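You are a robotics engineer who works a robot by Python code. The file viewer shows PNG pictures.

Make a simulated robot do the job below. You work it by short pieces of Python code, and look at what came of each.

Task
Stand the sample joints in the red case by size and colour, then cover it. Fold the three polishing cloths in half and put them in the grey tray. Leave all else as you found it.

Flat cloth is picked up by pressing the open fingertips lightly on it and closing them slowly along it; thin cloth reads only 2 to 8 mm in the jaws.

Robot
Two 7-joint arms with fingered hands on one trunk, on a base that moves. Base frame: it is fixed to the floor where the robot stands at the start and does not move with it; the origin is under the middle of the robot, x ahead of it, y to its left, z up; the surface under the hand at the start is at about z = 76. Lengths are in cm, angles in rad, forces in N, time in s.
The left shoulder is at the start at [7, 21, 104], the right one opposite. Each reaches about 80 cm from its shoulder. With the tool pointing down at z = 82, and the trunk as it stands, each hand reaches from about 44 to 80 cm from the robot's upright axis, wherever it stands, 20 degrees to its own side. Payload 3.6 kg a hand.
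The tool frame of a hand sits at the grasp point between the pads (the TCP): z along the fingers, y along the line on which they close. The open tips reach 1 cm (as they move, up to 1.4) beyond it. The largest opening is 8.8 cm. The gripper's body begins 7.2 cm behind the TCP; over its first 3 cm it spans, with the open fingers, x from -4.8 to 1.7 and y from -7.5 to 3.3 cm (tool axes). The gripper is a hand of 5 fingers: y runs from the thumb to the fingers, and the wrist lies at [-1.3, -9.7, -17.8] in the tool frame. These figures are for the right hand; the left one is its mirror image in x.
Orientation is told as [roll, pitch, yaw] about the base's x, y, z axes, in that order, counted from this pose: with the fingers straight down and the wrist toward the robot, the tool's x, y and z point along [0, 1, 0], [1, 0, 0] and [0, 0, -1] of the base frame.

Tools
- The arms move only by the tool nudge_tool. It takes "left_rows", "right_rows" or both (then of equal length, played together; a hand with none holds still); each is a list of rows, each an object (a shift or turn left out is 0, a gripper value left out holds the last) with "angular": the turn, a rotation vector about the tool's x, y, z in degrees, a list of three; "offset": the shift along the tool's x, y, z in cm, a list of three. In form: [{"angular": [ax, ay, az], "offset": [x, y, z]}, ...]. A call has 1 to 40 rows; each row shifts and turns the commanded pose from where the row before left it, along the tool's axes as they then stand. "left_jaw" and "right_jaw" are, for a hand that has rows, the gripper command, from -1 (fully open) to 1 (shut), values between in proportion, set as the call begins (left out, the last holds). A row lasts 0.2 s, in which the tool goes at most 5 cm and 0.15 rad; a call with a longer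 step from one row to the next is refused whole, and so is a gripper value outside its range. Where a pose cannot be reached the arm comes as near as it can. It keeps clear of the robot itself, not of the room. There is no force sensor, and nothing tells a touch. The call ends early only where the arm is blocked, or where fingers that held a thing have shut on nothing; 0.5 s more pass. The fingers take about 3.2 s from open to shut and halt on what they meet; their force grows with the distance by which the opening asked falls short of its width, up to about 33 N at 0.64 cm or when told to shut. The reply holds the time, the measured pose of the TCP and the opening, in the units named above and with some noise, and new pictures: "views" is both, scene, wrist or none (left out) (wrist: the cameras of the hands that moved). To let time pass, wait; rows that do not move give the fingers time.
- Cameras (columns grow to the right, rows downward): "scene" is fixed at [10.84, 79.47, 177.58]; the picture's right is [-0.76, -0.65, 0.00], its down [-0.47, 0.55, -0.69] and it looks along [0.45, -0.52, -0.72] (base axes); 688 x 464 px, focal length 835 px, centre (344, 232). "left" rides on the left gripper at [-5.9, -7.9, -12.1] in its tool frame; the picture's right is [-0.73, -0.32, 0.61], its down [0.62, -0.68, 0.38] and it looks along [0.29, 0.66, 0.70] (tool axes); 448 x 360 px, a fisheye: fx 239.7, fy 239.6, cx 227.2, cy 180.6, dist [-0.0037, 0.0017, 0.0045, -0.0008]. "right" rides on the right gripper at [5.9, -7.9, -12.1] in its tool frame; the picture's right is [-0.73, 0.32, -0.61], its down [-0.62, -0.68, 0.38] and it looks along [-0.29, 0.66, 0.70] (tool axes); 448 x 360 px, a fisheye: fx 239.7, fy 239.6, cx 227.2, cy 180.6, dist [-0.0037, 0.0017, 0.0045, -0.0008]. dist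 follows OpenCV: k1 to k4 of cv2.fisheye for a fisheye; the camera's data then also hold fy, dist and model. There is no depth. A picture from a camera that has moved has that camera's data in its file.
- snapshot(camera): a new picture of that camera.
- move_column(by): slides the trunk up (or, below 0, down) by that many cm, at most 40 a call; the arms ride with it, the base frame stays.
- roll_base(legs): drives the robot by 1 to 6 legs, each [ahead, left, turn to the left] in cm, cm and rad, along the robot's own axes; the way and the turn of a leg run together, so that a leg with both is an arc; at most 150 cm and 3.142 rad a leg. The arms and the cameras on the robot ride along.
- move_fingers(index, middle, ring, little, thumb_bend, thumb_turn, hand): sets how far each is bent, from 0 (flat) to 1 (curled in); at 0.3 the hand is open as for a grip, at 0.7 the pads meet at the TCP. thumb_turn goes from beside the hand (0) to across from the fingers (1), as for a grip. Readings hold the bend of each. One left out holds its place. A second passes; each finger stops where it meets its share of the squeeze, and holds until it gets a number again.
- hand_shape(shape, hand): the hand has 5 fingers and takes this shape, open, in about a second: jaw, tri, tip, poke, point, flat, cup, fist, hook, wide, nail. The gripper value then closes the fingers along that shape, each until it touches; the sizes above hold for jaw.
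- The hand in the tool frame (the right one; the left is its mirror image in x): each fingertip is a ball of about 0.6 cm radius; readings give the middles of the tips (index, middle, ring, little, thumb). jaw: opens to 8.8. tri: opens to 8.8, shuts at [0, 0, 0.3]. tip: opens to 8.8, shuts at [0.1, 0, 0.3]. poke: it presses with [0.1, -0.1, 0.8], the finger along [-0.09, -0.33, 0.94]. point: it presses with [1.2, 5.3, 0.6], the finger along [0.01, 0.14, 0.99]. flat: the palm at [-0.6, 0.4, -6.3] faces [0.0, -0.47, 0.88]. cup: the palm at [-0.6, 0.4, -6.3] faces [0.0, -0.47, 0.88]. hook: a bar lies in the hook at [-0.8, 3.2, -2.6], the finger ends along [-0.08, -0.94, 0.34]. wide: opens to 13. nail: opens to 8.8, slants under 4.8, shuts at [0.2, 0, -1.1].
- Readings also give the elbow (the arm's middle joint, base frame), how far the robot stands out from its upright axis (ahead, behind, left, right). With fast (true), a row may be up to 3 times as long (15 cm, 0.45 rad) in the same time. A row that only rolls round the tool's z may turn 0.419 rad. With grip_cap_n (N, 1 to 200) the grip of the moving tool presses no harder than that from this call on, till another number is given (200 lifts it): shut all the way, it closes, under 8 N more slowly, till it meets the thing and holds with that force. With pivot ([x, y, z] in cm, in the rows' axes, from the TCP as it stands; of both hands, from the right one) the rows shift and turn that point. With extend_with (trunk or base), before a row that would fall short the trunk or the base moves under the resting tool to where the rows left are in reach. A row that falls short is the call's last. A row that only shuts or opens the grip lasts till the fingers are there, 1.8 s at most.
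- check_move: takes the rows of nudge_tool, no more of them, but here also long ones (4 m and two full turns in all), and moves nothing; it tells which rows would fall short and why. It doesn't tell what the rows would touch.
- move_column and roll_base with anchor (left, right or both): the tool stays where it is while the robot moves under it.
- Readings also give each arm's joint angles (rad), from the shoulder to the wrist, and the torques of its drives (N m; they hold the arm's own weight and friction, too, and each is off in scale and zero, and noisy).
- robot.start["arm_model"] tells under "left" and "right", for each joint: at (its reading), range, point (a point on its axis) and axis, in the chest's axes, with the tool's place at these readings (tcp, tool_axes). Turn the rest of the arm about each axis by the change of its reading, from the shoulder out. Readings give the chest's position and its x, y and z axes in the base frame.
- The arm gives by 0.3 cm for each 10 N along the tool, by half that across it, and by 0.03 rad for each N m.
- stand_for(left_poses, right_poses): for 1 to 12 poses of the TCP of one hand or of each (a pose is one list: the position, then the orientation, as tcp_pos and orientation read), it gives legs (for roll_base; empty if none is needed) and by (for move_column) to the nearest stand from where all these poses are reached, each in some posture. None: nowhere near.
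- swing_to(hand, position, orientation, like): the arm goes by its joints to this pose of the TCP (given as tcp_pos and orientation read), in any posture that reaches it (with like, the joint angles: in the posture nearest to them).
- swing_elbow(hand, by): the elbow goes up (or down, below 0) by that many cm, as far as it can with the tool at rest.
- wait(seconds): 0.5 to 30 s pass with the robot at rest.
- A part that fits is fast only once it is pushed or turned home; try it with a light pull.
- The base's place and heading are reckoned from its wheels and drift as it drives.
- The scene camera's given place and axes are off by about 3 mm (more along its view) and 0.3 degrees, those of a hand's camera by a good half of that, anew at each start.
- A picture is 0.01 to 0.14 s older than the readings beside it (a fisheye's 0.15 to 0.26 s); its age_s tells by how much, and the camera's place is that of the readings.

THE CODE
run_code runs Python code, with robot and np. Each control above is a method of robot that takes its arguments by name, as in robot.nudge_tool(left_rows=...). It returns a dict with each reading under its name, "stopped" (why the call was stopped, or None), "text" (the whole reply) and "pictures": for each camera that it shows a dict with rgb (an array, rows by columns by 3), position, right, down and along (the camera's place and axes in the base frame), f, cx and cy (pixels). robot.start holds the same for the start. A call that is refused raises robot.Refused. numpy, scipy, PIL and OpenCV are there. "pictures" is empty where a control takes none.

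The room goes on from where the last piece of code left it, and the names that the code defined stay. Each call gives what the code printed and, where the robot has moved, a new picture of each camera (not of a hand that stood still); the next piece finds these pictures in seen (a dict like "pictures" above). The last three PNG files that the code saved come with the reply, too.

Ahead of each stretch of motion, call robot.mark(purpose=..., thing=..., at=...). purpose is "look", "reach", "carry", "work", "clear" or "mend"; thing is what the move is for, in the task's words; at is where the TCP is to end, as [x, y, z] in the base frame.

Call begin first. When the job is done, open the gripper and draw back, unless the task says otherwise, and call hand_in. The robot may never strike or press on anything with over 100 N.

Request:
begin()

```text
The code runs in /workdir/runs/start0.
clock: 0.0
left_tcp_pos: [36.06, 34.4, 94.85]
left_orientation: [-0.002, 0.0, 0.0]
left_width: 8.79
left_shape: jaw
left_bend: [0.3, 0.3, 0.3, 0.3, 0.3, 0.97]
left_fingertips: [[-0.5, 4.9, 0.21], [0.96, 4.99, 0.39], [2.31, 5.0, 0.03], [3.61, 4.87, -1.58], [-0.03, -4.94, 0.14]]
left_joint angles: [-1.098, 1.367, 1.531, 2.457, 1.429, -1.412, 0.693]
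left_joint torques: [2.86, 4.37, 4.21, -1.37, -0.32, 0.42, 0.04]
left_elbow: [4.1, 51.7, 102.3]
right_tcp_pos: [51.42, -3.95, 102.54]
right_orientation: [0.0, 0.002, 0.0]
right_width: 8.79
right_shape: jaw
right_bend: [0.3, 0.3, 0.3, 0.3, 0.3, 0.97]
right_fingertips: [[0.47, 4.84, 0.18], [-0.9, 5.01, 0.25], [-2.3, 4.97, 0.05], [-3.65, 4.78, -1.6], [0.04, -5.03, 0.1]]
right_joint angles: [2.361, 0.424, -1.99, 1.819, -1.525, 1.19, -1.782]
right_joint torques: [8.65, -0.54, 4.85, -5.18, -0.5, -0.14, -0.03]
right_elbow: [28.3, -31.2, 123.8]
trunk travel left (down, up): [-57.6, 36.4]
robot x, y, heading: [-0.0, 0.05, 0.001]
stands out: [58.0, 27.0, 58.0, 38.0]
chest position: [0.2, 0.12, 103.97]
chest axes: [[1.0, 0.0, -0.0019], [0.0, 1.0, -0.0012], [0.0019, 0.0012, 1.0]]
at 0 s; pictures: scene, right, left
```

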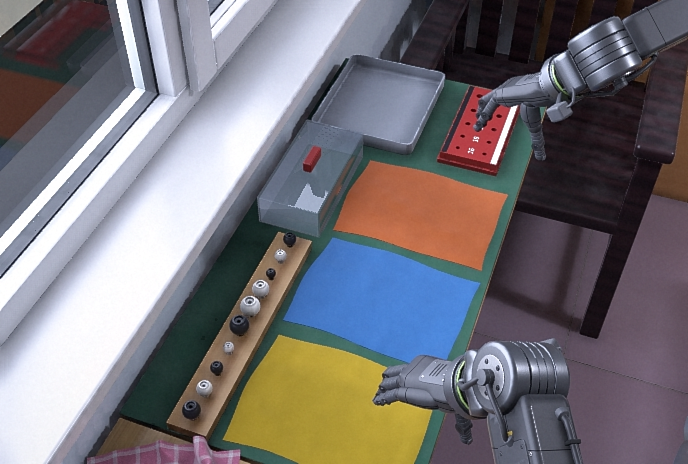

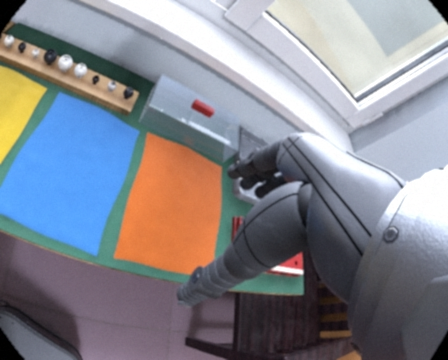

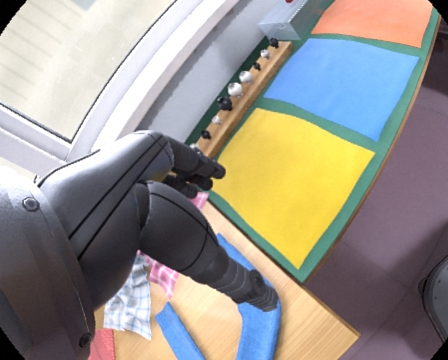

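```python
import numpy as np, cv2, json
from PIL import Image
st=robot.start
print(st.keys())
for k,p in st['pictures'].items():
    print(k,{a:(b if a!='rgb' else b.shape) for a,b in p.items()})
print(st['arm_model'])
def crop(p,x0,y0,x1,y1,s,name,grid=True):
    im=Image.fromarray(p['rgb'] if isinstance(p,dict) else p).crop((x0,y0,x1,y1)).resize(((x1-x0)*s,(y1-y0)*s),Image.BICUBIC)
    a=np.array(im).copy()
    if grid:
        step=10 if s>=6 else 20
        for x in range((x0//step+1)*step,x1,step):
            X=int((x-x0+0.5)*s); cv2.line(a,(X,0),(X,8),(255,255,0),1); cv2.putText(a,str(x),(X-12,20),0,0.38,(255,255,0),1)
        for y in range((y0//step+1)*step,y1,step):
            Y=int((y-y0+0.5)*s); cv2.line(a,(0,Y),(8,Y),(255,255,0),1); cv2.putText(a,str(y),(10,Y+4),0,0.38,(255,255,0),1)
    Image.fromarray(a).save(name)
S0=st['pictures']['scene']
crop(S0,420,70,540,190,8,'a.png')
crop(S0,160,220,330,440,5,'b.png')
crop(S0,240,40,460,250,5,'c.png')
```

```text
dict_keys(['stopped', 'text', 'clock', 'left_tcp_pos', 'left_orientation', 'left_width', 'left_shape', 'left_bend', 'left_fingertips', 'left_joint angles', 'left_joint torques', 'left_elbow', 'right_tcp_pos', 'right_orientation', 'right_width', 'right_shape', 'right_bend', 'right_fingertips', 'right_joint angles', 'right_joint torques', 'right_elbow', 'trunk travel left (down, up)', 'robot x, y, heading', 'stands out', 'chest position', 'chest axes', 'pictures', 'arm_model'])
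scene {'position': array([ 10.84,  79.47, 177.58]), 'right': array([-0.7559, -0.6547,  0.    ]), 'down': array([-0.474 ,  0.5472, -0.6899]), 'along': array([ 0.4517, -0.5214, -0.7239]), 'f': 835.2, 'cx': 344.0, 'cy': 232.0, 'age_s': 0.04, 'rgb': (464, 688, 3)}
right {'position': array([ 43.58,   1.9 , 114.6 ]), 'right': array([ 0.3238, -0.7267,  0.6058]), 'down': array([-0.6807, -0.6238, -0.3844]), 'along': array([ 0.6571, -0.288 , -0.6966]), 'f': 239.7, 'cx': 227.2, 'cy': 180.6, 'fy': 239.6, 'dist': array([-0.0037,  0.0017,  0.0045, -0.0008]), 'model': 'fisheye', 'age_s': 0.217, 'rgb': (360, 448, 3)}
left {'position': array([ 28.24,  28.67, 106.94]), 'right': array([-0.3215, -0.7263, -0.6076]), 'down': array([-0.6818,  0.6228, -0.3838]), 'along': array([ 0.6572,  0.2908, -0.6954]), 'f': 239.7, 'cx': 227.2, 'cy': 180.6, 'fy': 239.6, 'dist': array([-0.0037,  0.0017,  0.0045, -0.0008]), 'model': 'fisheye', 'age_s': 0.173, 'rgb': (360, 448, 3)}
{'left': {'at': [-1.09746, 1.36677, 1.53118, 2.45707, 1.42942, -1.4111, 0.69324], 'range': [[-1.15192, 2.96706], [-0.40143, 2.56563], [-2.56563, 2.56563], [0.03491, 2.51327], [-2.86234, 2.86234], [-1.41372, 1.41372], [-3.00197, 3.00197]], 'point': [[6.8, 14.12, 0.04], [6.8, 20.91, 0.05], [5.14, 29.92, -0.79], [3.86, 51.54, -1.56], [12.07, 47.92, 2.3], [25.95, 35.42, 8.87], [29.28, 35.43, 4.49]], 'axis': [[0.0, -1.0, -0.0012], [0.4575, 0.001, -0.8892], [0.1802, -0.9794, 0.0916], [0.4226, -0.007, -0.9063], [-0.7013, 0.631, -0.3318], [-0.5089, -0.769, -0.3868], [-0.6044, -0.0008, 0.7967]], 'slides': [False, False, False, False, False, False, False], 'tcp': [35.7, 34.18, -8.88], 'tool_axes': [[-0.0003, 1.0, 0.0007], [1.0, 0.0003, 0.0032], [0.0032, 0.0007, -1.0]]}, 'right': {'at': [2.36126, 0.42394, -1.9902, 1.81916, -1.52612, 1.19014, -1.78216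], 'range': [[-1.15192, 2.96706], [-0.40143, 2.56563], [-2.56563, 2.56563], [0.03491, 2.51327], [-2.86234, 2.86234], [-1.41372, 1.41372], [-3.00197, 3.00197]], 'point': [[6.8, -14.36, 0.01], [6.8, -21.15, 0.0], [12.69, -24.94, 5.97], [28.05, -31.37, 19.85], [33.78, -23.47, 20.02], [41.3, -5.49, 16.53], [44.62, -5.48, 12.15]], 'axis': [[0.0, -1.0, -0.0012], [0.7121, 0.0008, -0.7021], [0.6399, -0.4122, 0.6485], [-0.5327, 0.3703, 0.761], [0.3795, 0.9083, -0.1762], [-0.7794, 0.2112, -0.5898], [0.6037, 0.002, -0.7972]], 'slides': [False, False, False, False, False, False, False], 'tcp': [51.03, -4.18, -1.22], 'tool_axes': [[-0.0001, 1.0, 0.0025], [1.0, 0.0001, 0.0024], [0.0024, 0.0025, -1.0]]}}
at 0 s; pictures: a.png, b.png, c.png
```

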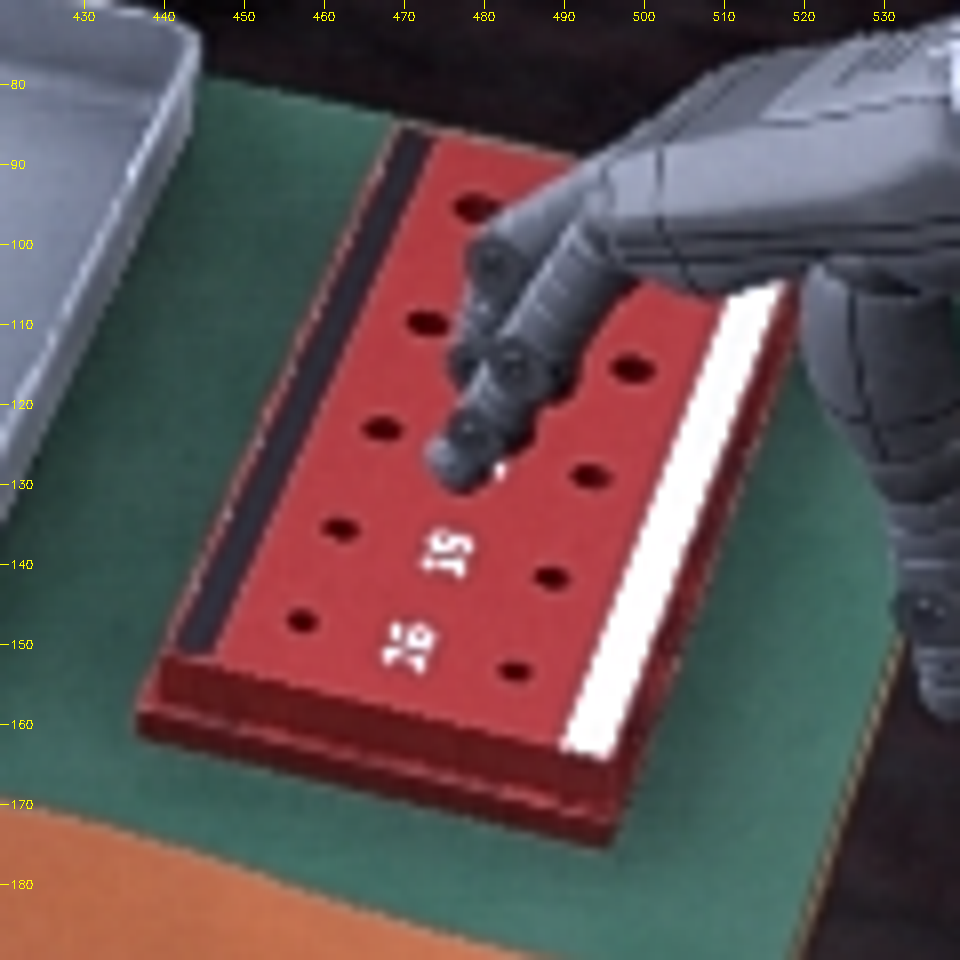

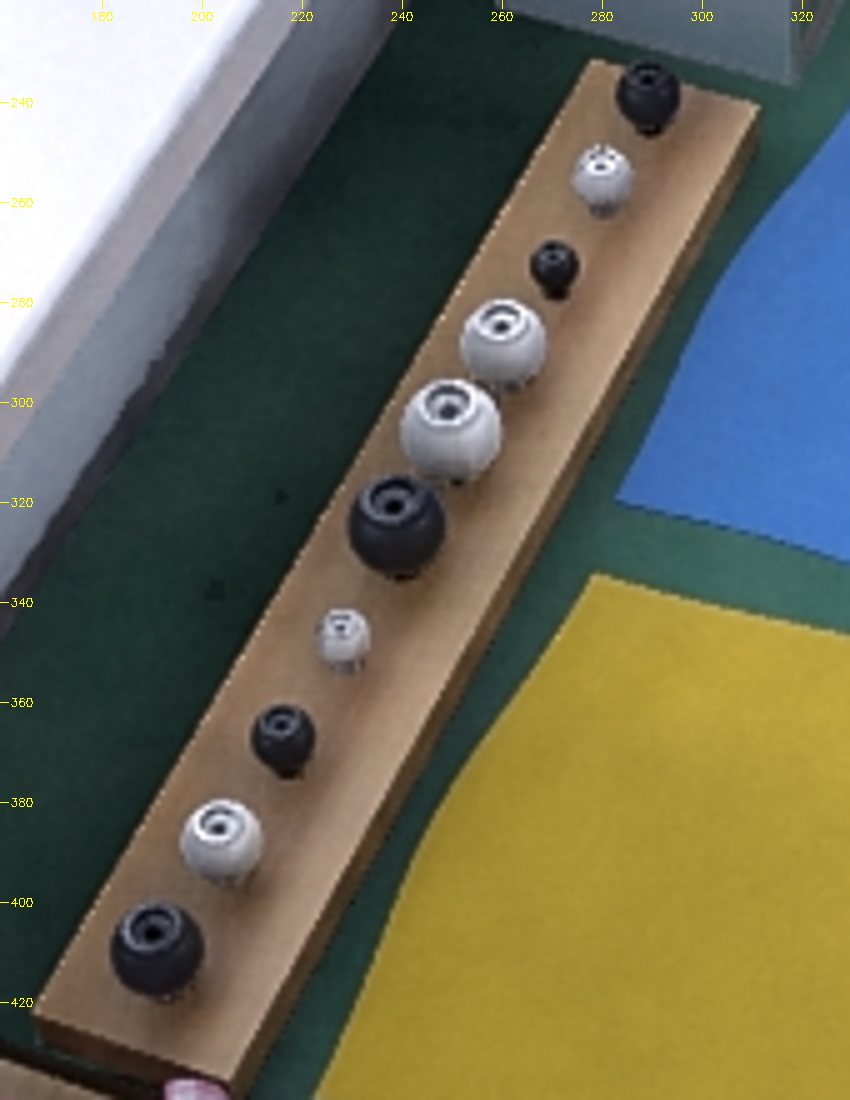

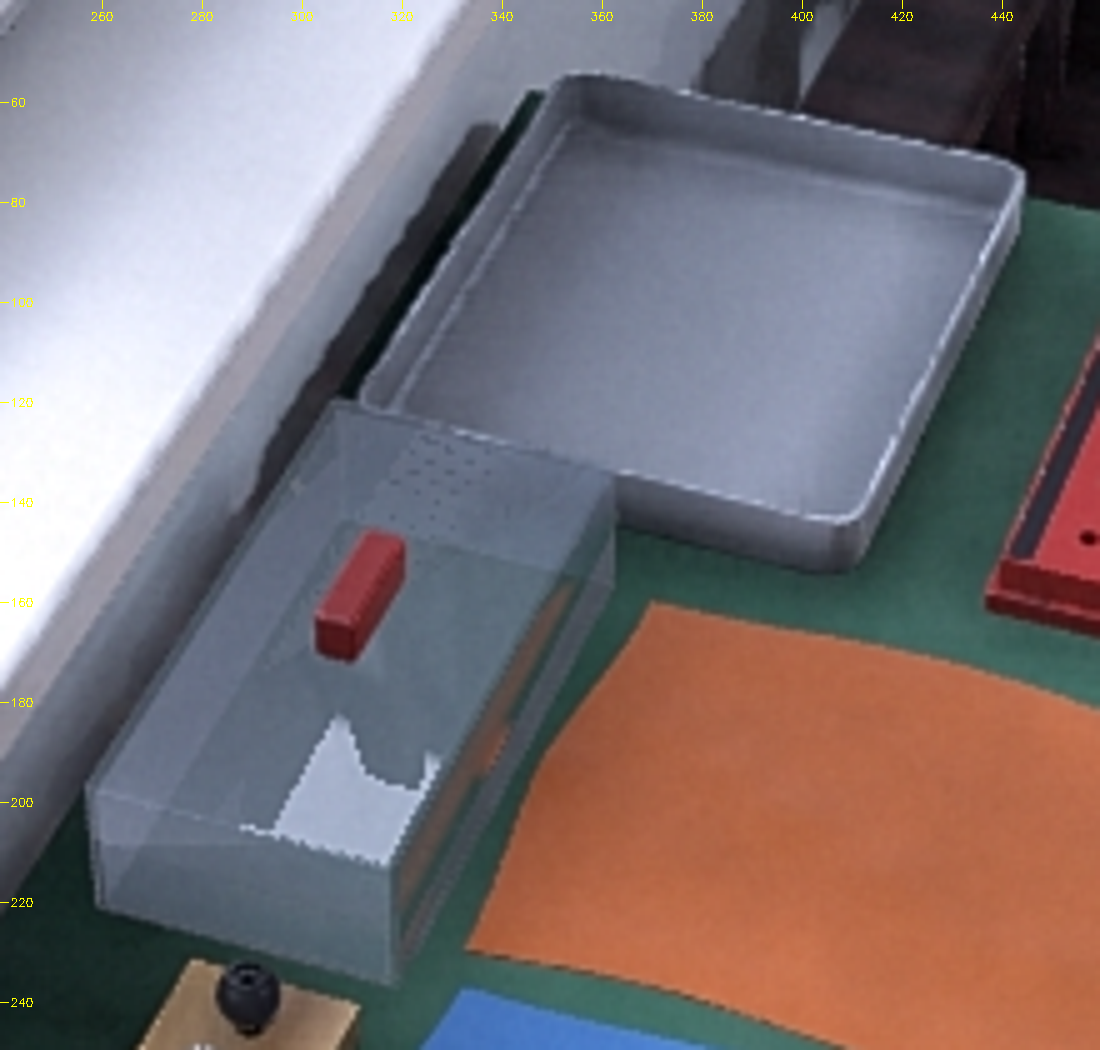

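```python
from scipy.spatial.transform import Rotation as Rot
from scipy.optimize import least_squares
def snap(cam,n=1):
    ps=[robot.snapshot(camera=cam)['pictures'][cam] for i in range(n)]
    p=dict(ps[-1])
    p['rgb']=np.mean([q['rgb'].astype(float) for q in ps],0).round().astype(np.uint8)
    for k in ('position','right','down','along'):
        p[k]=np.mean([q[k] for q in ps],0)
    return p
def camR(p):
    M=np.array([p['right'],p['down'],p['along']]).T
    u,s,vt=np.linalg.svd(M); return u@vt
def proj(p,P):
    P=np.asarray(P,float); q=(P-p['position'])@camR(p)
    if p.get('model')=='fisheye':
        r=np.hypot(q[...,0],q[...,1])+1e-12; th=np.arctan2(r,q[...,2]); k=p['dist']
        td=th*(1+k[0]*th**2+k[1]*th**4+k[2]*th**6+k[3]*th**8)
        return np.stack([p['cx']+p['f']*td*q[...,0]/r,p['cy']+p['fy']*td*q[...,1]/r],-1)
    return np.stack([p['cx']+p['f']*q[...,0]/q[...,2],p['cy']+p['f']*q[...,1]/q[...,2]],-1)
def ray(p,uv):
    uv=np.asarray(uv,float)
    x=(uv[...,0]-p['cx'])/p['f']; y=(uv[...,1]-p['cy'])/p.get('fy',p['f'])
    if p.get('model')=='fisheye':
        td=np.hypot(x,y)+1e-12; th=td.copy(); k=p['dist']
        for i in range(10): th=td/(1+k[0]*th**2+k[1]*th**4+k[2]*th**6+k[3]*th**8)
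        d=np.stack([np.sin(th)*x/td,np.sin(th)*y/td,np.cos(th)],-1)
    else:
        d=np.stack([x,y,np.ones_like(x)],-1); d/=np.linalg.norm(d,axis=-1,keepdims=True)
    return d@camR(p).T
def onz(p,uv,z):
    d=ray(p,uv); return p['position']+d*((z-p['position'][2])/d[...,2])[...,None]
def tri(obs):
    A=np.zeros((3,3)); b=np.zeros(3)
    for p,uv in obs:
        d=ray(p,uv); M=np.eye(3)-np.outer(d,d); A+=M; b+=M@p['position']
    X=np.linalg.solve(A,b); return X,[np.round(proj(p,X)-uv,1) for p,uv in obs]
def ortho(p,x0,x1,y0,y1,z,s,name=None,step=5):
    # up = +x, left = +y
    H=int((x1-x0)*s); W=int((y1-y0)*s)
    X,Y=np.meshgrid(x1-(np.arange(H)+.5)/s,y1-(np.arange(W)+.5)/s,indexing='ij')
    uv=proj(p,np.stack([X,Y,np.full_like(X,z)],-1)).astype(np.float32)
    a=cv2.remap(p['rgb'],uv[...,0],uv[...,1],cv2.INTER_CUBIC)
    if name:
        b=a.copy()
        for x in np.arange(np.ceil(x0/step)*step,x1,step):
            r=int((x1-x)*s); cv2.line(b,(0,r),(10,r),(255,255,0),1); cv2.putText(b,'%g'%x,(12,r+4),0,0.4,(255,255,0),1)
            for y in np.arange(np.ceil(y0/step)*step,y1,step):
                cv2.circle(b,(int((y1-y)*s),r),1,(255,255,0),-1)
        for y in np.arange(np.ceil(y0/step)*step,y1,step):
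            c=int((y1-y)*s); cv2.line(b,(c,0),(c,10),(255,255,0),1); cv2.putText(b,'%g'%y,(c-10,22),0,0.4,(255,255,0),1)
        Image.fromarray(b).save(name)
    return a
np.set_printoptions(precision=2,suppress=True,linewidth=160)
S0=snap('scene',6); R0=snap('right',6); L0=snap('left',6)
ortho(S0,30,95,-60,55,76,11,'a.png')
crop(R0,0,0,448,360,3,'b.png'); crop(L0,0,0,448,360,3,'c.png')
```

```text
at 0 s; pictures: a.png, b.png, c.png
```

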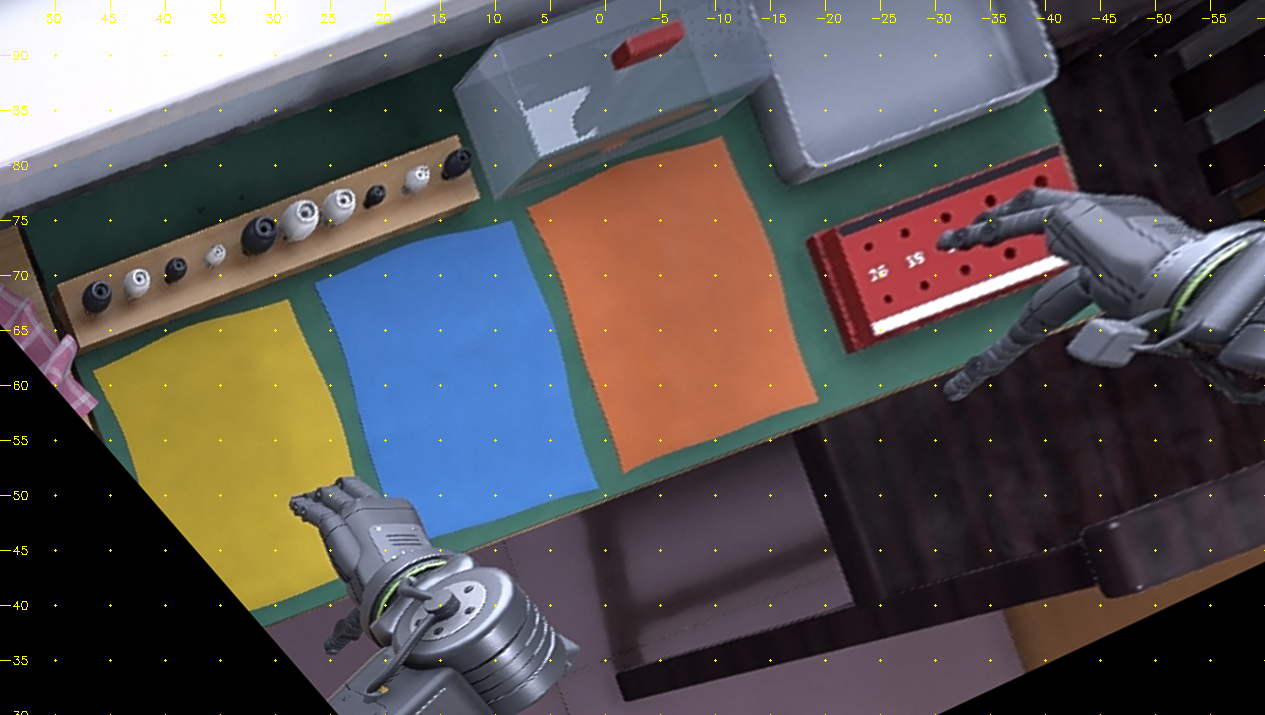

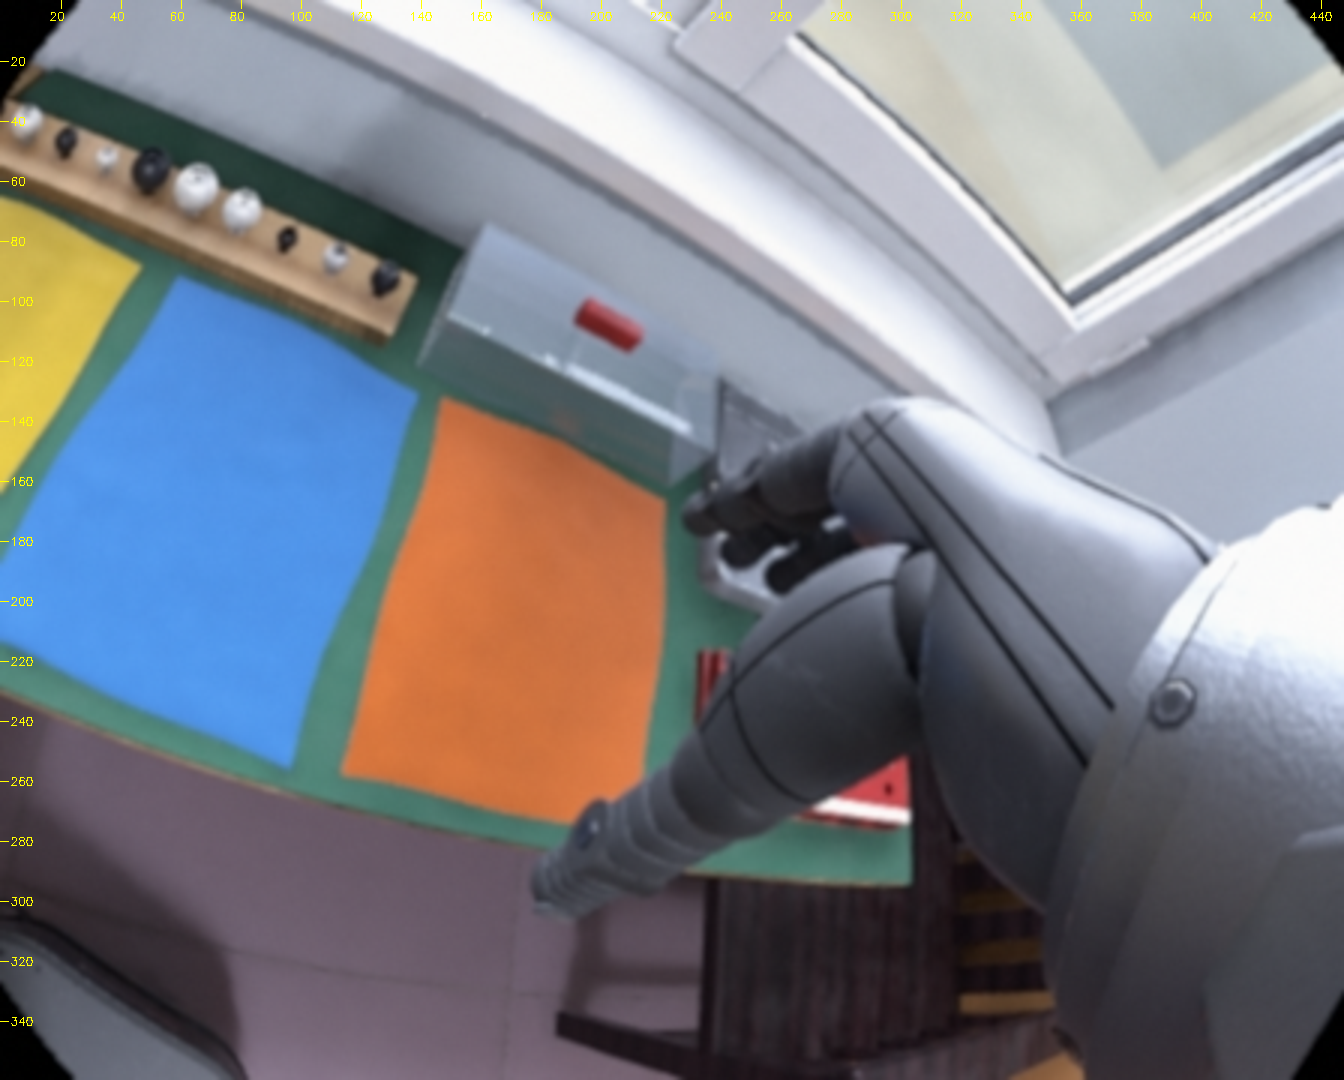

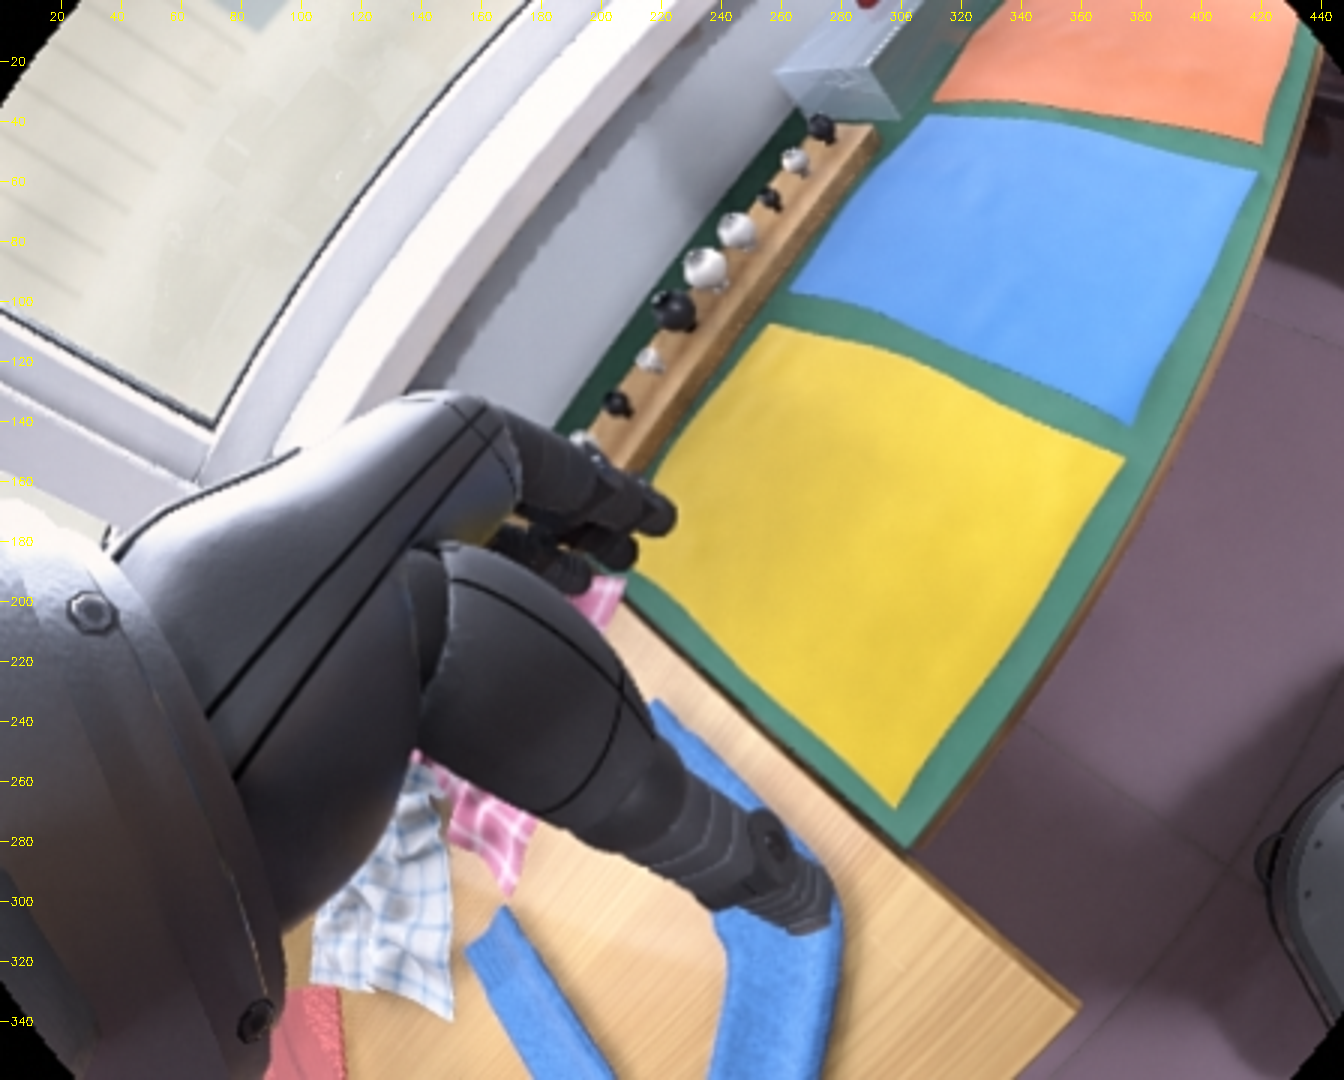

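```python
pts={
'blueFL':[(S0,(283,319.5)),(R0,(58.5,91)),(L0,(262.5,96.5))],
'blueFR':[(S0,(331.5,237)),(R0,(139,130.5)),(L0,(308.5,37.5))],
'orFL':[(S0,(332.5,229)),(R0,(146.5,131.5)),(L0,(310,33))],
'orFR':[(S0,(369.5,159.5)),(R0,(221.5,166))],
'yelFR':[(S0,(278,334)),(R0,(47,88)),(L0,(256,107))],
'blueNR':[(R0,(97,256)),(L0,(419,57))],
'orNL':[(R0,(113,257.5)),(L0,(420.5,48))],
'b1':[(S0,(289,238.3)),(R0,(128,91.5)),(L0,(273.5,42))],
'b2':[(S0,(279.8,254.3)),(R0,(111.5,85)),(L0,(264.5,53))],
'b3':[(S0,(270.2,272)),(R0,(95.5,78.5)),(L0,(256,65.3))],
'b4':[(S0,(259.8,287.5)),(R0,(80,69.3)),(L0,(245,76.3))],
'b5':[(S0,(249.5,305.3)),(R0,(65,62)),(L0,(234.5,88.7))],
'b6':[(S0,(238.8,324.3)),(R0,(50,56)),(L0,(224,103))],
'b7':[(S0,(228,346.5)),(R0,(35,52.3)),(L0,(216,119))],
'b8':[(S0,(216,366.5)),(R0,(21.5,46.3)),(L0,(205,134))],
'rackNR':[(S0,(311,240.3)),(R0,(130,111)),(L0,(291,41.5))],
'covTopNL':[(S0,(317,212)),(R0,(148.5,105)),(L0,(288,21.5))],
'covTopFL':[(S0,(256.5,196.5)),(R0,(162,74)),(L0,(258,23.5))],
'covBotNL':[(S0,(319,236.5)),(R0,(139,121)),(L0,(300,39.5))],
'covTopFR':[(S0,(305.5,119)),(R0,(240,126))],
'covBotNR':[(S0,(362,156)),(R0,(223,161))],
'handle':[(S0,(311.3,158.5)),(R0,(202.3,108))],
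'chairleg':[(S0,(581,333)),(R0,(185,345))],
}
A=np.radians(20); 
def uv(P):
    P=np.asarray(P,float); return np.stack([P[...,0]*np.cos(A)+P[...,1]*np.sin(A),-P[...,0]*np.sin(A)+P[...,1]*np.cos(A),P[...,2]],-1)
def xy(Q):
    Q=np.asarray(Q,float); return np.stack([Q[...,0]*np.cos(A)-Q[...,1]*np.sin(A),Q[...,0]*np.sin(A)+Q[...,1]*np.cos(A),Q[...,2]],-1)
for k,o in pts.items():
    X,r=tri(o); print(k,X,uv(X),r)
crop(S0,440,0,688,400,3,'a.png')
a=np.clip((S0['rgb']/255.)**0.5*255,0,255).astype(np.uint8); crop(a,380,0,688,400,3,'a.png')
```

```text
blueFL [69.   26.31 76.06] [73.84  1.13 76.06] [array([1. , 0.2]), array([ 0.8, -0.9]), array([0. , 0.7])]
blueFR [75.06  8.14 75.83] [ 73.32 -18.02  75.83] [array([ 1.5, -0.7]), array([ 0.7, -1. ]), array([-0.1,  1.3])]
orFL [76.    6.81 76.  ] [ 73.74 -19.6   76.  ] [array([ 1.6, -0.4]), array([ 0.8, -0.8]), array([-0.3,  1.2])]
orFR [ 83.4  -11.5   74.99] [ 74.44 -39.34  74.99] [array([0. , 0.1]), array([ 0., -0.])]
yelFR [67.78 28.75 75.95] [73.52  3.83 75.95] [array([0.7, 0.1]), array([ 0.7, -1.3]), array([0.7, 0.7])]
blueNR [50.12  0.08 76.12] [ 47.12 -17.06  76.12] [array([ 0. , -0.3]), array([0.2, 0. ])]
orNL [51.39 -2.21 76.11] [ 47.53 -19.65  76.11] [array([-0. ,  0.3]), array([-0.2, -0. ])]
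b1 [78.01 15.27 79.19] [ 78.53 -12.34  79.19] [array([ 1. , -0.7]), array([ 0.5, -0.4]), array([-0.2,  1. ])]
b2 [76.67 18.81 79.14] [78.48 -8.55 79.14] [array([ 1. , -0.1]), array([ 0.8, -1.2]), array([0.4, 1. ])]
b3 [75.39 22.34 78.89] [78.48 -4.79 78.89] [array([ 0.9, -0.1]), array([ 0.8, -1.2]), array([0.5, 0.9])]
b4 [74.01 25.96 79.47] [78.43 -0.92 79.47] [array([ 0.9, -0. ]), array([ 0.8, -1.2]), array([0.4, 0.9])]
b5 [72.68 29.49 79.66] [78.39  2.86 79.66] [array([ 0.7, -0.4]), array([ 0.6, -1.2]), array([0.7, 1. ])]
b6 [71.33 33.08 79.62] [78.34  6.69 79.62] [array([ 0.5, -0. ]), array([ 0.6, -1.5]), array([1. , 0.8])]
b7 [69.93 36.61 79.02] [78.23 10.49 79.02] [array([0.8, 0.2]), array([ 0.8, -1.3]), array([0.7, 0.8])]
b8 [68.61 40.22 79.11] [78.23 14.33 79.11] [array([0.6, 0.7]), array([ 0.7, -1.4]), array([0.8, 0.4])]
rackNR [76.04 12.16 77.45] [ 75.61 -14.59  77.45] [array([ 1.2, -0.1]), array([ 0.8, -0.8]), array([-0.1,  1. ])]
covTopNL [76.88  9.65 81.51] [ 75.54 -17.23  81.51] [array([1.2, 0.2]), array([ 1. , -1.4]), array([0.4, 1. ])]
covTopFL [87.07 13.28 81.35] [ 86.36 -17.3   81.35] [array([ 1.5, -0.4]), array([ 0.9, -0.6]), array([-0.3,  1.2])]
covBotNL [76.75  9.59 75.91] [ 75.4  -17.24  75.91] [array([ 0.7, -0.5]), array([ 0.3, -0.4]), array([-0. ,  0.7])]
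covTopFR [ 98.15 -10.16  77.26] [ 88.75 -43.12  77.26] [array([0.1, 1.4]), array([ 0.9, -0.3])]
covBotNR [ 84.96 -11.21  75.11] [ 76.   -39.6   75.11] [array([0. , 0.2]), array([ 0.1, -0.1])]
handle [86.11  1.17 82.05] [ 81.32 -28.35  82.05] [array([0.1, 0.3]), array([ 0.2, -0.1])]
chairleg [ 47.14 -56.58   8.67] [ 24.95 -69.29   8.67] [array([ 8.6, -1.9]), array([-1.9, -4. ])]
at 0 s; pictures: a.png
```

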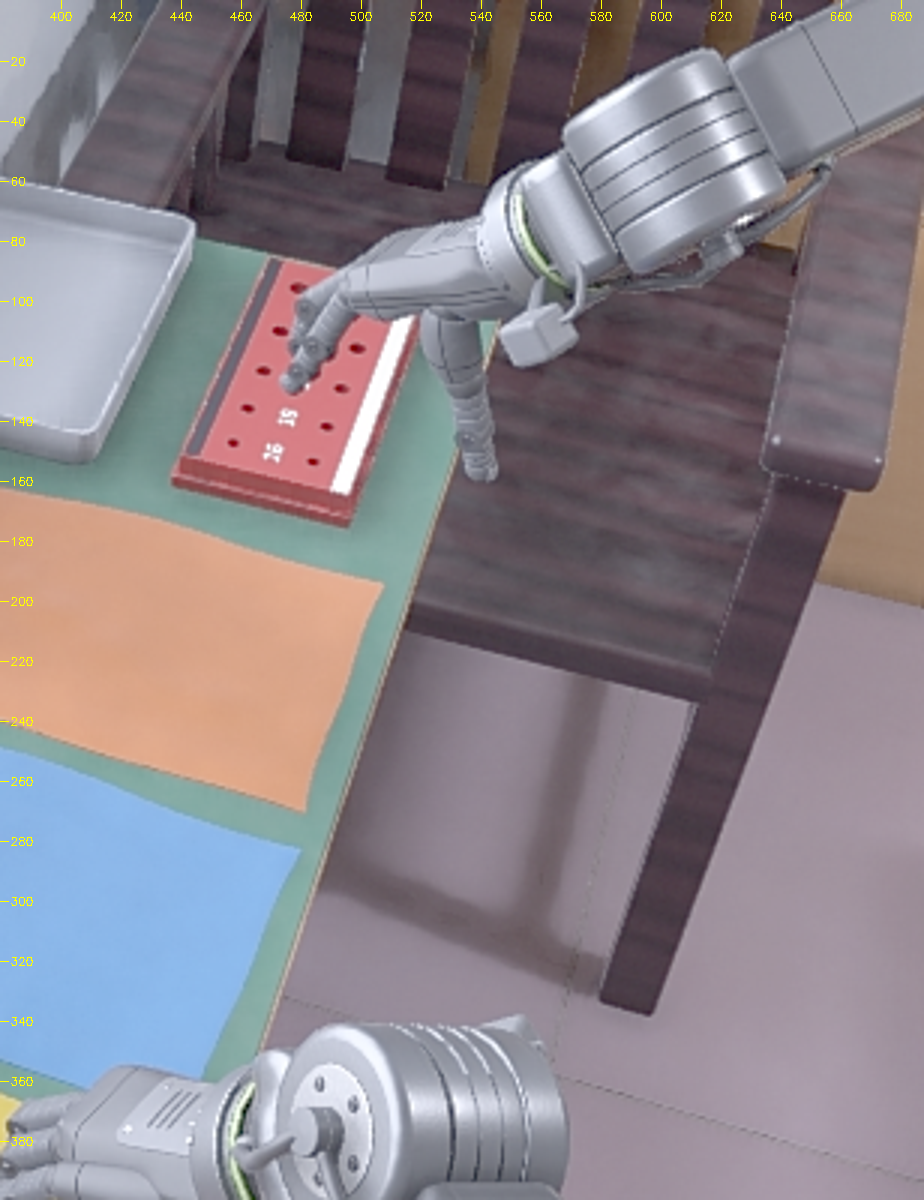

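```python
AM=st['arm_model']
R00=np.array([[0,1,0],[1,0,0],[0,0,-1]],float).T
def Rori(o): return Rot.from_euler('xyz',o).as_matrix()@R00
def oriR(R): return Rot.from_matrix(R@R00.T).as_euler('xyz')
def Ryaw(deg,pitch=0,roll=0): return Rot.from_euler('z',deg,degrees=True).as_matrix()@Rot.from_euler('xy',[roll,pitch],degrees=True).as_matrix()@R00
def fk(h,q,full=False):
    m=AM[h]; R=np.eye(3); t=np.zeros(3); P=[];Ax=[]
    for i in range(7):
        a=np.array(m['axis'][i]); a=a/np.linalg.norm(a); p=np.array(m['point'][i])
        P.append(R@p+t); Ax.append(R@a)
        Ri=Rot.from_rotvec(a*(q[i]-m['at'][i])).as_matrix()
        t=R@(p-Ri@p)+t; R=R@Ri
    T=R@np.array(m['tcp'])+t; RR=R@np.array(m['tool_axes']).T
    return (T,RR,np.array(P),np.array(Ax)) if full else (T,RR)
def ik(h,pos,R,q0,it=60,w=0.0):
    rg=np.array(AM[h]['range']); q=np.array(q0,float)
    for k in range(it):
        T,RR,P,Ax=fk(h,q,True)
        e=np.r_[pos-T,20*Rot.from_matrix(R@RR.T).as_rotvec()]
        J=np.vstack([np.cross(Ax,T-P).T,20*Ax.T])
        mid=rg.mean(1); half=(rg[:,1]-rg[:,0])/2; x=(q-mid)/half
        g=-0.15*x**5/half
        Jp=J.T@np.linalg.inv(J@J.T+1.0*np.eye(6))
        dq=Jp@e+(np.eye(7)-np.linalg.pinv(J)@J)@g
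        n=np.abs(dq).max(); 
        if n>0.3: dq*=0.3/n
        q=np.clip(q+dq,rg[:,0],rg[:,1])
    T,RR=fk(h,q); e=np.r_[pos-T,20*Rot.from_matrix(R@RR.T).as_rotvec()]
    return q,np.linalg.norm(e),np.minimum(q-rg[:,0],rg[:,1]-q).min()
print('chair leg',uv(onz(S0,[(581,333),(598,338)],0)))
print('chair arm', [uv(onz(S0,(635,152),z)) for z in (55,60,65,70)])
print('tray rim',[uv(onz(S0,[(351,53),(446,72),(412,145),(309,120)],z)) for z in (78.5,79)])
print('tray bottom',uv(onz(S0,[(410,154),(363,145)],76)))
print('table edge',uv(onz(S0,[(520,188),(468,345),(433,450),(470,86),(348,57),(120,415),(240,220)],76)))
print('case bottom',uv(onz(S0,[(436.5,161.5),(495.5,175.3)],76)))
for z in (77.5,78,78.5): print('case top',z,uv(onz(S0,[(440,151),(495.5,164),(469.5,85)],z)))
print(uv(onz(S0,[(457,147),(461.8,135.3),(467,123),(472.8,109.8),(478.7,95.3),(483.7,153.2),(488.3,141.4),(493.1,128.8),(498.4,115.4)],78.2)))
print('sill',[uv(onz(S0,[(330,15),(10,400)],z)) for z in (85,88,90,92)])
```

```text
chair leg [[ 26.32 -75.06   0.  ]
 [ 21.88 -75.02   0.  ]]
chair arm [array([ 27.18, -84.35,  55.  ]), array([ 27.6 , -78.01,  60.  ]), array([ 28.01, -71.68,  65.  ]), array([ 28.43, -65.34,  70.  ])]
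tray rim [array([[ 87.87, -65.32,  78.5 ],
       [ 67.75, -65.92,  78.5 ],
       [ 67.29, -42.08,  78.5 ],
       [ 87.56, -42.05,  78.5 ]]), array([[ 87.61, -64.63,  79.  ],
       [ 67.6 , -65.23,  79.  ],
       [ 67.14, -41.51,  79.  ],
       [ 87.31, -41.48,  79.  ]])]
tray bottom [[ 67.62 -42.37  76.  ]
 [ 76.58 -41.67  76.  ]]
table edge [[ 46.65 -40.61  76.  ]
 [ 46.37  -4.34  76.  ]
 [ 46.26  14.11  76.  ]
 [ 62.67 -66.5   76.  ]
 [ 89.22 -67.17  76.  ]
 [ 88.45  24.46  76.  ]
 [ 89.46 -15.78  76.  ]]
case bottom [[ 62.46 -42.11  76.  ]
 [ 51.49 -42.31  76.  ]]
case top 77.5 [[ 62.31 -43.44  77.5 ]
 [ 52.   -43.57  77.5 ]
 [ 62.48 -64.76  77.5 ]]
case top 78 [[ 62.19 -42.87  78.  ]
 [ 51.93 -43.    78.  ]
 [ 62.35 -64.08  78.  ]]
case top 78.5 [[ 62.06 -42.29  78.5 ]
 [ 51.86 -42.43  78.5 ]
 [ 62.23 -63.4   78.5 ]]
[[ 59.56 -44.81  78.2 ]
 [ 59.62 -48.32  78.2 ]
 [ 59.66 -52.14  78.2 ]
 [ 59.67 -56.4   78.2 ]
 [ 59.76 -61.22  78.2 ]
 [ 54.59 -44.87  78.2 ]
 [ 54.62 -48.37  78.2 ]
 [ 54.67 -52.22  78.2 ]
 [ 54.7  -56.47  78.2 ]]
sill [array([[ 93.26, -67.42,  85.  ],
       [ 98.3 ,  31.71,  85.  ]]), array([[ 91.45, -62.94,  88.  ],
       [ 96.32,  32.99,  88.  ]]), array([[ 90.24, -59.95,  90.  ],
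       [ 95.  ,  33.83,  90.  ]]), array([[ 89.04, -56.96,  92.  ],
       [ 93.69,  34.68,  92.  ]])]
at 0 s; pictures: none, as the robot has not moved
```

```python
for z in (72,75,76): print('wood corner',z,uv(onz(L0,[(360,335),(302,285),(207,200)],z)))
print('base seen', [uv(onz(L0,[(425,280),(420,290),(447,258),(440,335)],z)) for z in (10,25)])
print('base seen R', [uv(onz(R0,[(10,307),(45,327),(75,350)],z)) for z in (10,25)])
def chestT(ur,vr,hd,zc=104):
    c=xy([ur,vr,zc]); R=Rot.from_euler('z',hd,degrees=True).as_matrix(); return c,R
def test(h,stand,Q,yaw,q0=None):
    c,R=chestT(*stand); P=R.T@(xy(Q)-c); RR=R.T@Ryaw(20+yaw)
    q,e,m=ik(h,P,RR,AM[h]['at'] if q0 is None else q0,it=50)
    return q,e,m
for stand in [(10,0,20,104),(14,0,20,104),(14,5,30,104),(18,0,20,104),(14,0,35,104),(18,0,30,104),(18,-5,30,104)]:
    out=[]
    for Q,yaw in [((78.2,22,80),15),((78.2,22,80),30),((78.3,6.7,80),10),((78.5,-12.3,80),10),((54.6,-45,80),0),((59.7,-61.2,80),0),((59.7,-61.2,80),-20),((54.6,-61.2,80),-20),((81,-28,84),0),((57,-53,92),0),((78,-54,82),-30)]:
        q,e,m=test('right',stand,Q,yaw); out.append('%.1f/%.2f/%.2f'%(e,m,q[3]))
    print(stand,out)
```

```text
wood corner 72 [[34.91 25.09 72.  ]
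 [46.58 25.16 72.  ]
 [74.06 25.75 72.  ]]
wood corner 75 [[35.03 24.42 75.  ]
 [45.7  24.48 75.  ]
 [70.82 25.02 75.  ]]
wood corner 76 [[35.07 24.19 76.  ]
 [45.41 24.26 76.  ]
 [69.74 24.78 76.  ]]
base seen [array([[25.29,  8.91, 10.  ],
       [24.72, 12.81, 10.  ],
       [22.24, -2.08, 10.  ],
       [ 7.1 , 21.11, 10.  ]]), array([[27.  , 10.2 , 25.  ],
       [26.52, 13.51, 25.  ],
       [24.42,  0.92, 25.  ],
       [11.62, 20.52, 25.  ]])]
base seen R [array([[ 25.12,   7.52,  10.  ],
       [ 21.74,  -7.77,  10.  ],
       [ 15.2 , -20.78,  10.  ]]), array([[ 27.48,   4.56,  25.  ],
       [ 24.59,  -8.53,  25.  ],
       [ 18.98, -19.68,  25.  ]])]
(10, 0, 20, 104) ['16.8/0.00/0.08', '14.4/0.00/0.07', '0.0/0.29/0.70', '0.0/0.63/1.17', '0.0/0.28/1.96', '11.7/0.00/1.12', '0.0/0.13/1.32', '0.0/0.15/1.50', '0.0/0.36/1.01', '2.4/0.00/1.62', '0.0/0.12/0.35']
(14, 0, 20, 104) ['12.4/0.00/0.26', '13.9/0.00/0.12', '0.0/0.41/1.06', '0.0/0.60/1.42', '0.0/0.26/2.08', '11.1/0.00/1.29', '0.0/0.15/1.47', '0.0/0.13/1.62', '0.0/0.54/1.30', '2.4/0.00/1.75', '0.0/0.46/0.89']
(14, 5, 30, 104) ['0.0/0.37/0.94', '0.0/0.44/0.96', '0.0/0.49/1.45', '0.0/0.58/1.63', '1.5/0.00/1.96', '16.7/0.00/0.98', '4.0/0.00/1.26', '4.4/0.00/1.40', '0.0/0.43/1.42', '7.6/0.00/1.58', '0.0/0.23/0.81']
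(18, 0, 20, 104) ['6.2/0.00/0.49', '1.5/0.00/0.54', '0.0/0.46/1.30', '0.0/0.55/1.63', '0.0/0.23/2.18', '10.4/0.00/1.42', '0.0/0.14/1.59', '0.0/0.10/1.72', '0.0/0.54/1.53', '2.8/0.00/1.86', '0.0/0.56/1.17']
(14, 0, 35, 104) ['0.0/0.33/0.82', '0.0/0.40/0.87', '0.0/0.45/1.44', '0.0/0.52/1.71', '0.0/0.13/2.13', '12.5/0.00/1.32', '0.0/0.01/1.51', '0.5/0.00/1.64', '0.0/0.50/1.56', '4.9/0.00/1.79', '0.0/0.50/1.14']
(18, 0, 30, 104) ['0.0/0.25/0.93', '0.0/0.33/0.98', '0.0/0.43/1.52', '0.0/0.49/1.81', '0.0/0.14/2.22', '11.8/0.00/1.44', '0.0/0.04/1.62', '0.2/0.00/1.73', '0.0/0.48/1.69', '4.6/0.00/1.88', '0.0/0.53/1.31']
(18, -5, 30, 104) ['0.9/0.00/0.46', '0.0/0.09/0.60', '0.0/0.42/1.37', '0.0/0.46/1.77', '0.0/0.14/2.37', '7.5/0.00/1.69', '0.0/0.29/1.82', '0.0/0.24/1.93', '0.0/0.44/1.73', '1.0/0.00/2.07', '0.0/0.45/1.47']
at 0 s; pictures: none, as the robot has not moved
```

```python
import time
t0=time.time()
for stand in [(17,-2,25,104),(17,-2,25,112),(17,-2,25,120),(17,-2,35,112),(20,-2,28,112),(20,-2,20,112),(20,2,20,112),(20,-5,35,112),(20,-2,30,118)]:
    out=[]
    for Q,yaw in [((78.2,22,80),15),((78.2,22,80),30),((78.5,-12.3,80),10),((54.6,-45,80),-15),((59.7,-61.2,80),-15),((59.7,-61.2,80),-30),((54.6,-61.2,84),-30),((81,-28,84),0),((57,-53,84),0),((57,-53,92),0),((78,-54,82),-30)]:
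        q,e,m=test('right',stand,Q,yaw); out.append('%.1f/%.2f'%(e,m))
    print(stand,out)
print(time.time()-t0)
```

```text
(17, -2, 25, 104) ['5.1/0.00', '0.0/0.02', '0.0/0.52', '0.0/0.20', '0.0/0.03', '0.0/0.50', '0.0/0.42', '0.0/0.51', '1.9/0.00', '1.9/0.00', '0.0/0.53']
(17, -2, 25, 112) ['13.9/0.00', '7.7/0.00', '0.0/0.58', '0.0/0.30', '0.0/0.09', '0.0/0.50', '0.0/0.54', '0.0/0.62', '0.9/0.00', '1.9/0.00', '0.0/0.64']
(17, -2, 25, 120) ['9.6/0.02', '8.0/0.05', '0.0/0.43', '2.0/0.00', '0.0/0.16', '0.0/0.46', '0.0/0.35', '0.0/0.62', '0.0/0.12', '0.9/0.00', '0.0/0.63']
(17, -2, 35, 112) ['0.0/0.25', '0.0/0.33', '0.0/0.49', '0.0/0.28', '1.3/0.00', '0.0/0.52', '0.0/0.33', '0.0/0.61', '4.2/0.00', '4.4/0.00', '0.0/0.62']
(20, -2, 28, 112) ['0.0/0.09', '0.0/0.17', '0.0/0.47', '0.0/0.23', '0.0/0.03', '0.0/0.52', '0.0/0.41', '0.0/0.59', '2.4/0.00', '3.4/0.00', '0.0/0.64']
(20, -2, 20, 112) ['15.8/0.00', '9.2/0.00', '0.0/0.55', '0.0/0.26', '0.0/0.14', '0.0/0.52', '0.0/0.55', '0.0/0.61', '0.4/0.00', '1.6/0.00', '0.0/0.64']
(20, 2, 20, 112) ['0.0/0.02', '0.0/0.09', '0.0/0.55', '0.0/0.37', '3.4/0.00', '0.0/0.50', '0.0/0.36', '0.0/0.62', '5.4/0.00', '5.1/0.00', '0.0/0.62']
(20, -5, 35, 112) ['0.0/0.18', '0.0/0.26', '0.0/0.42', '0.0/0.14', '0.0/0.19', '0.0/0.42', '0.0/0.24', '0.0/0.53', '0.0/0.02', '2.9/0.00', '0.0/0.60']
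(20, -2, 30, 118) ['0.0/0.06', '0.0/0.15', '0.0/0.32', '0.0/0.11', '0.0/0.05', '0.0/0.24', '0.0/0.45', '0.0/0.52', '0.0/0.11', '3.7/0.00', '0.0/0.64']
1.4641814231872559
at 0 s; pictures: none, as the robot has not moved
```

```python
for stand in [(17,-2,35,104),(17,-2,35,108),(16,-2,37,106),(17,-1,33,104),(17,-1,33,108),(18,-2,33,106),(17,0,30,104),(18,0,30,107)]:
    out=[]
    for Q,yaw in [((78.2,22,80),25),((78.2,22,86),25),((78.5,-12.3,80),10),((54.6,-45,80),-25),((54.6,-45,86),-25),((59.7,-61.2,80),-25),((59.7,-61.2,80),-35),((54.6,-61.2,85),-35),((60,-20,88),-10)]:
        q,e,m=test('right',stand,Q,yaw); out.append('%.1f/%.2f'%(e,m))
    print(stand,out)
def lineuz(obs):
    # lines parallel to v: intersect in the (u,z) plane
    A_=np.zeros((2,2)); b=np.zeros(2)
    for p,px in obs:
        o=uv(p['position'])[[0,2]]; d=uv(ray(p,px))[[0,2]]; d/=np.linalg.norm(d); M=np.eye(2)-np.outer(d,d); A_+=M; b+=M@o
    return np.linalg.solve(A_,b)
crop(S0,0,0,420,464,2,'a.png')
print('sill top edge',lineuz([(S0,(240,155)),(R0,(200,53)),(L0,(172,89))]))
print('sill low edge',lineuz([(S0,(240,170)),(R0,(200,62)),(L0,(183,87))]))
```

```text
(17, -2, 35, 104) ['0.0/0.36', '0.0/0.37', '0.0/0.46', '0.0/0.13', '0.0/0.10', '0.0/0.26', '0.0/0.44', '0.0/0.26', '4.0/0.00']
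(17, -2, 35, 108) ['0.0/0.34', '0.0/0.37', '0.0/0.50', '0.0/0.17', '0.0/0.11', '0.0/0.31', '0.0/0.48', '0.0/0.29', '3.5/0.00']
(16, -2, 37, 106) ['0.0/0.40', '0.0/0.42', '0.0/0.48', '0.0/0.17', '0.0/0.13', '0.0/0.27', '0.0/0.44', '0.0/0.25', '3.7/0.00']
(17, -1, 33, 104) ['0.0/0.34', '0.0/0.35', '0.0/0.47', '0.0/0.16', '0.0/0.14', '0.0/0.23', '0.0/0.50', '0.0/0.32', '3.0/0.00']
(17, -1, 33, 108) ['0.0/0.32', '0.0/0.35', '0.0/0.52', '0.0/0.20', '0.0/0.15', '0.0/0.28', '0.0/0.53', '0.0/0.34', '2.7/0.00']
(18, -2, 33, 106) ['0.0/0.31', '0.0/0.33', '0.0/0.47', '0.0/0.13', '0.0/0.09', '0.0/0.30', '0.0/0.48', '0.0/0.29', '4.2/0.00']
(17, 0, 30, 104) ['0.0/0.29', '0.0/0.30', '0.0/0.50', '0.0/0.20', '0.0/0.17', '0.0/0.21', '0.0/0.52', '0.0/0.41', '1.5/0.00']
(18, 0, 30, 107) ['0.0/0.29', '0.0/0.31', '0.0/0.52', '0.0/0.20', '0.0/0.16', '0.0/0.24', '0.0/0.56', '0.0/0.39', '2.9/0.00']
sill top edge [90.33 87.42]
sill low edge [89.73 85.69]
at 0 s; pictures: a.png
```

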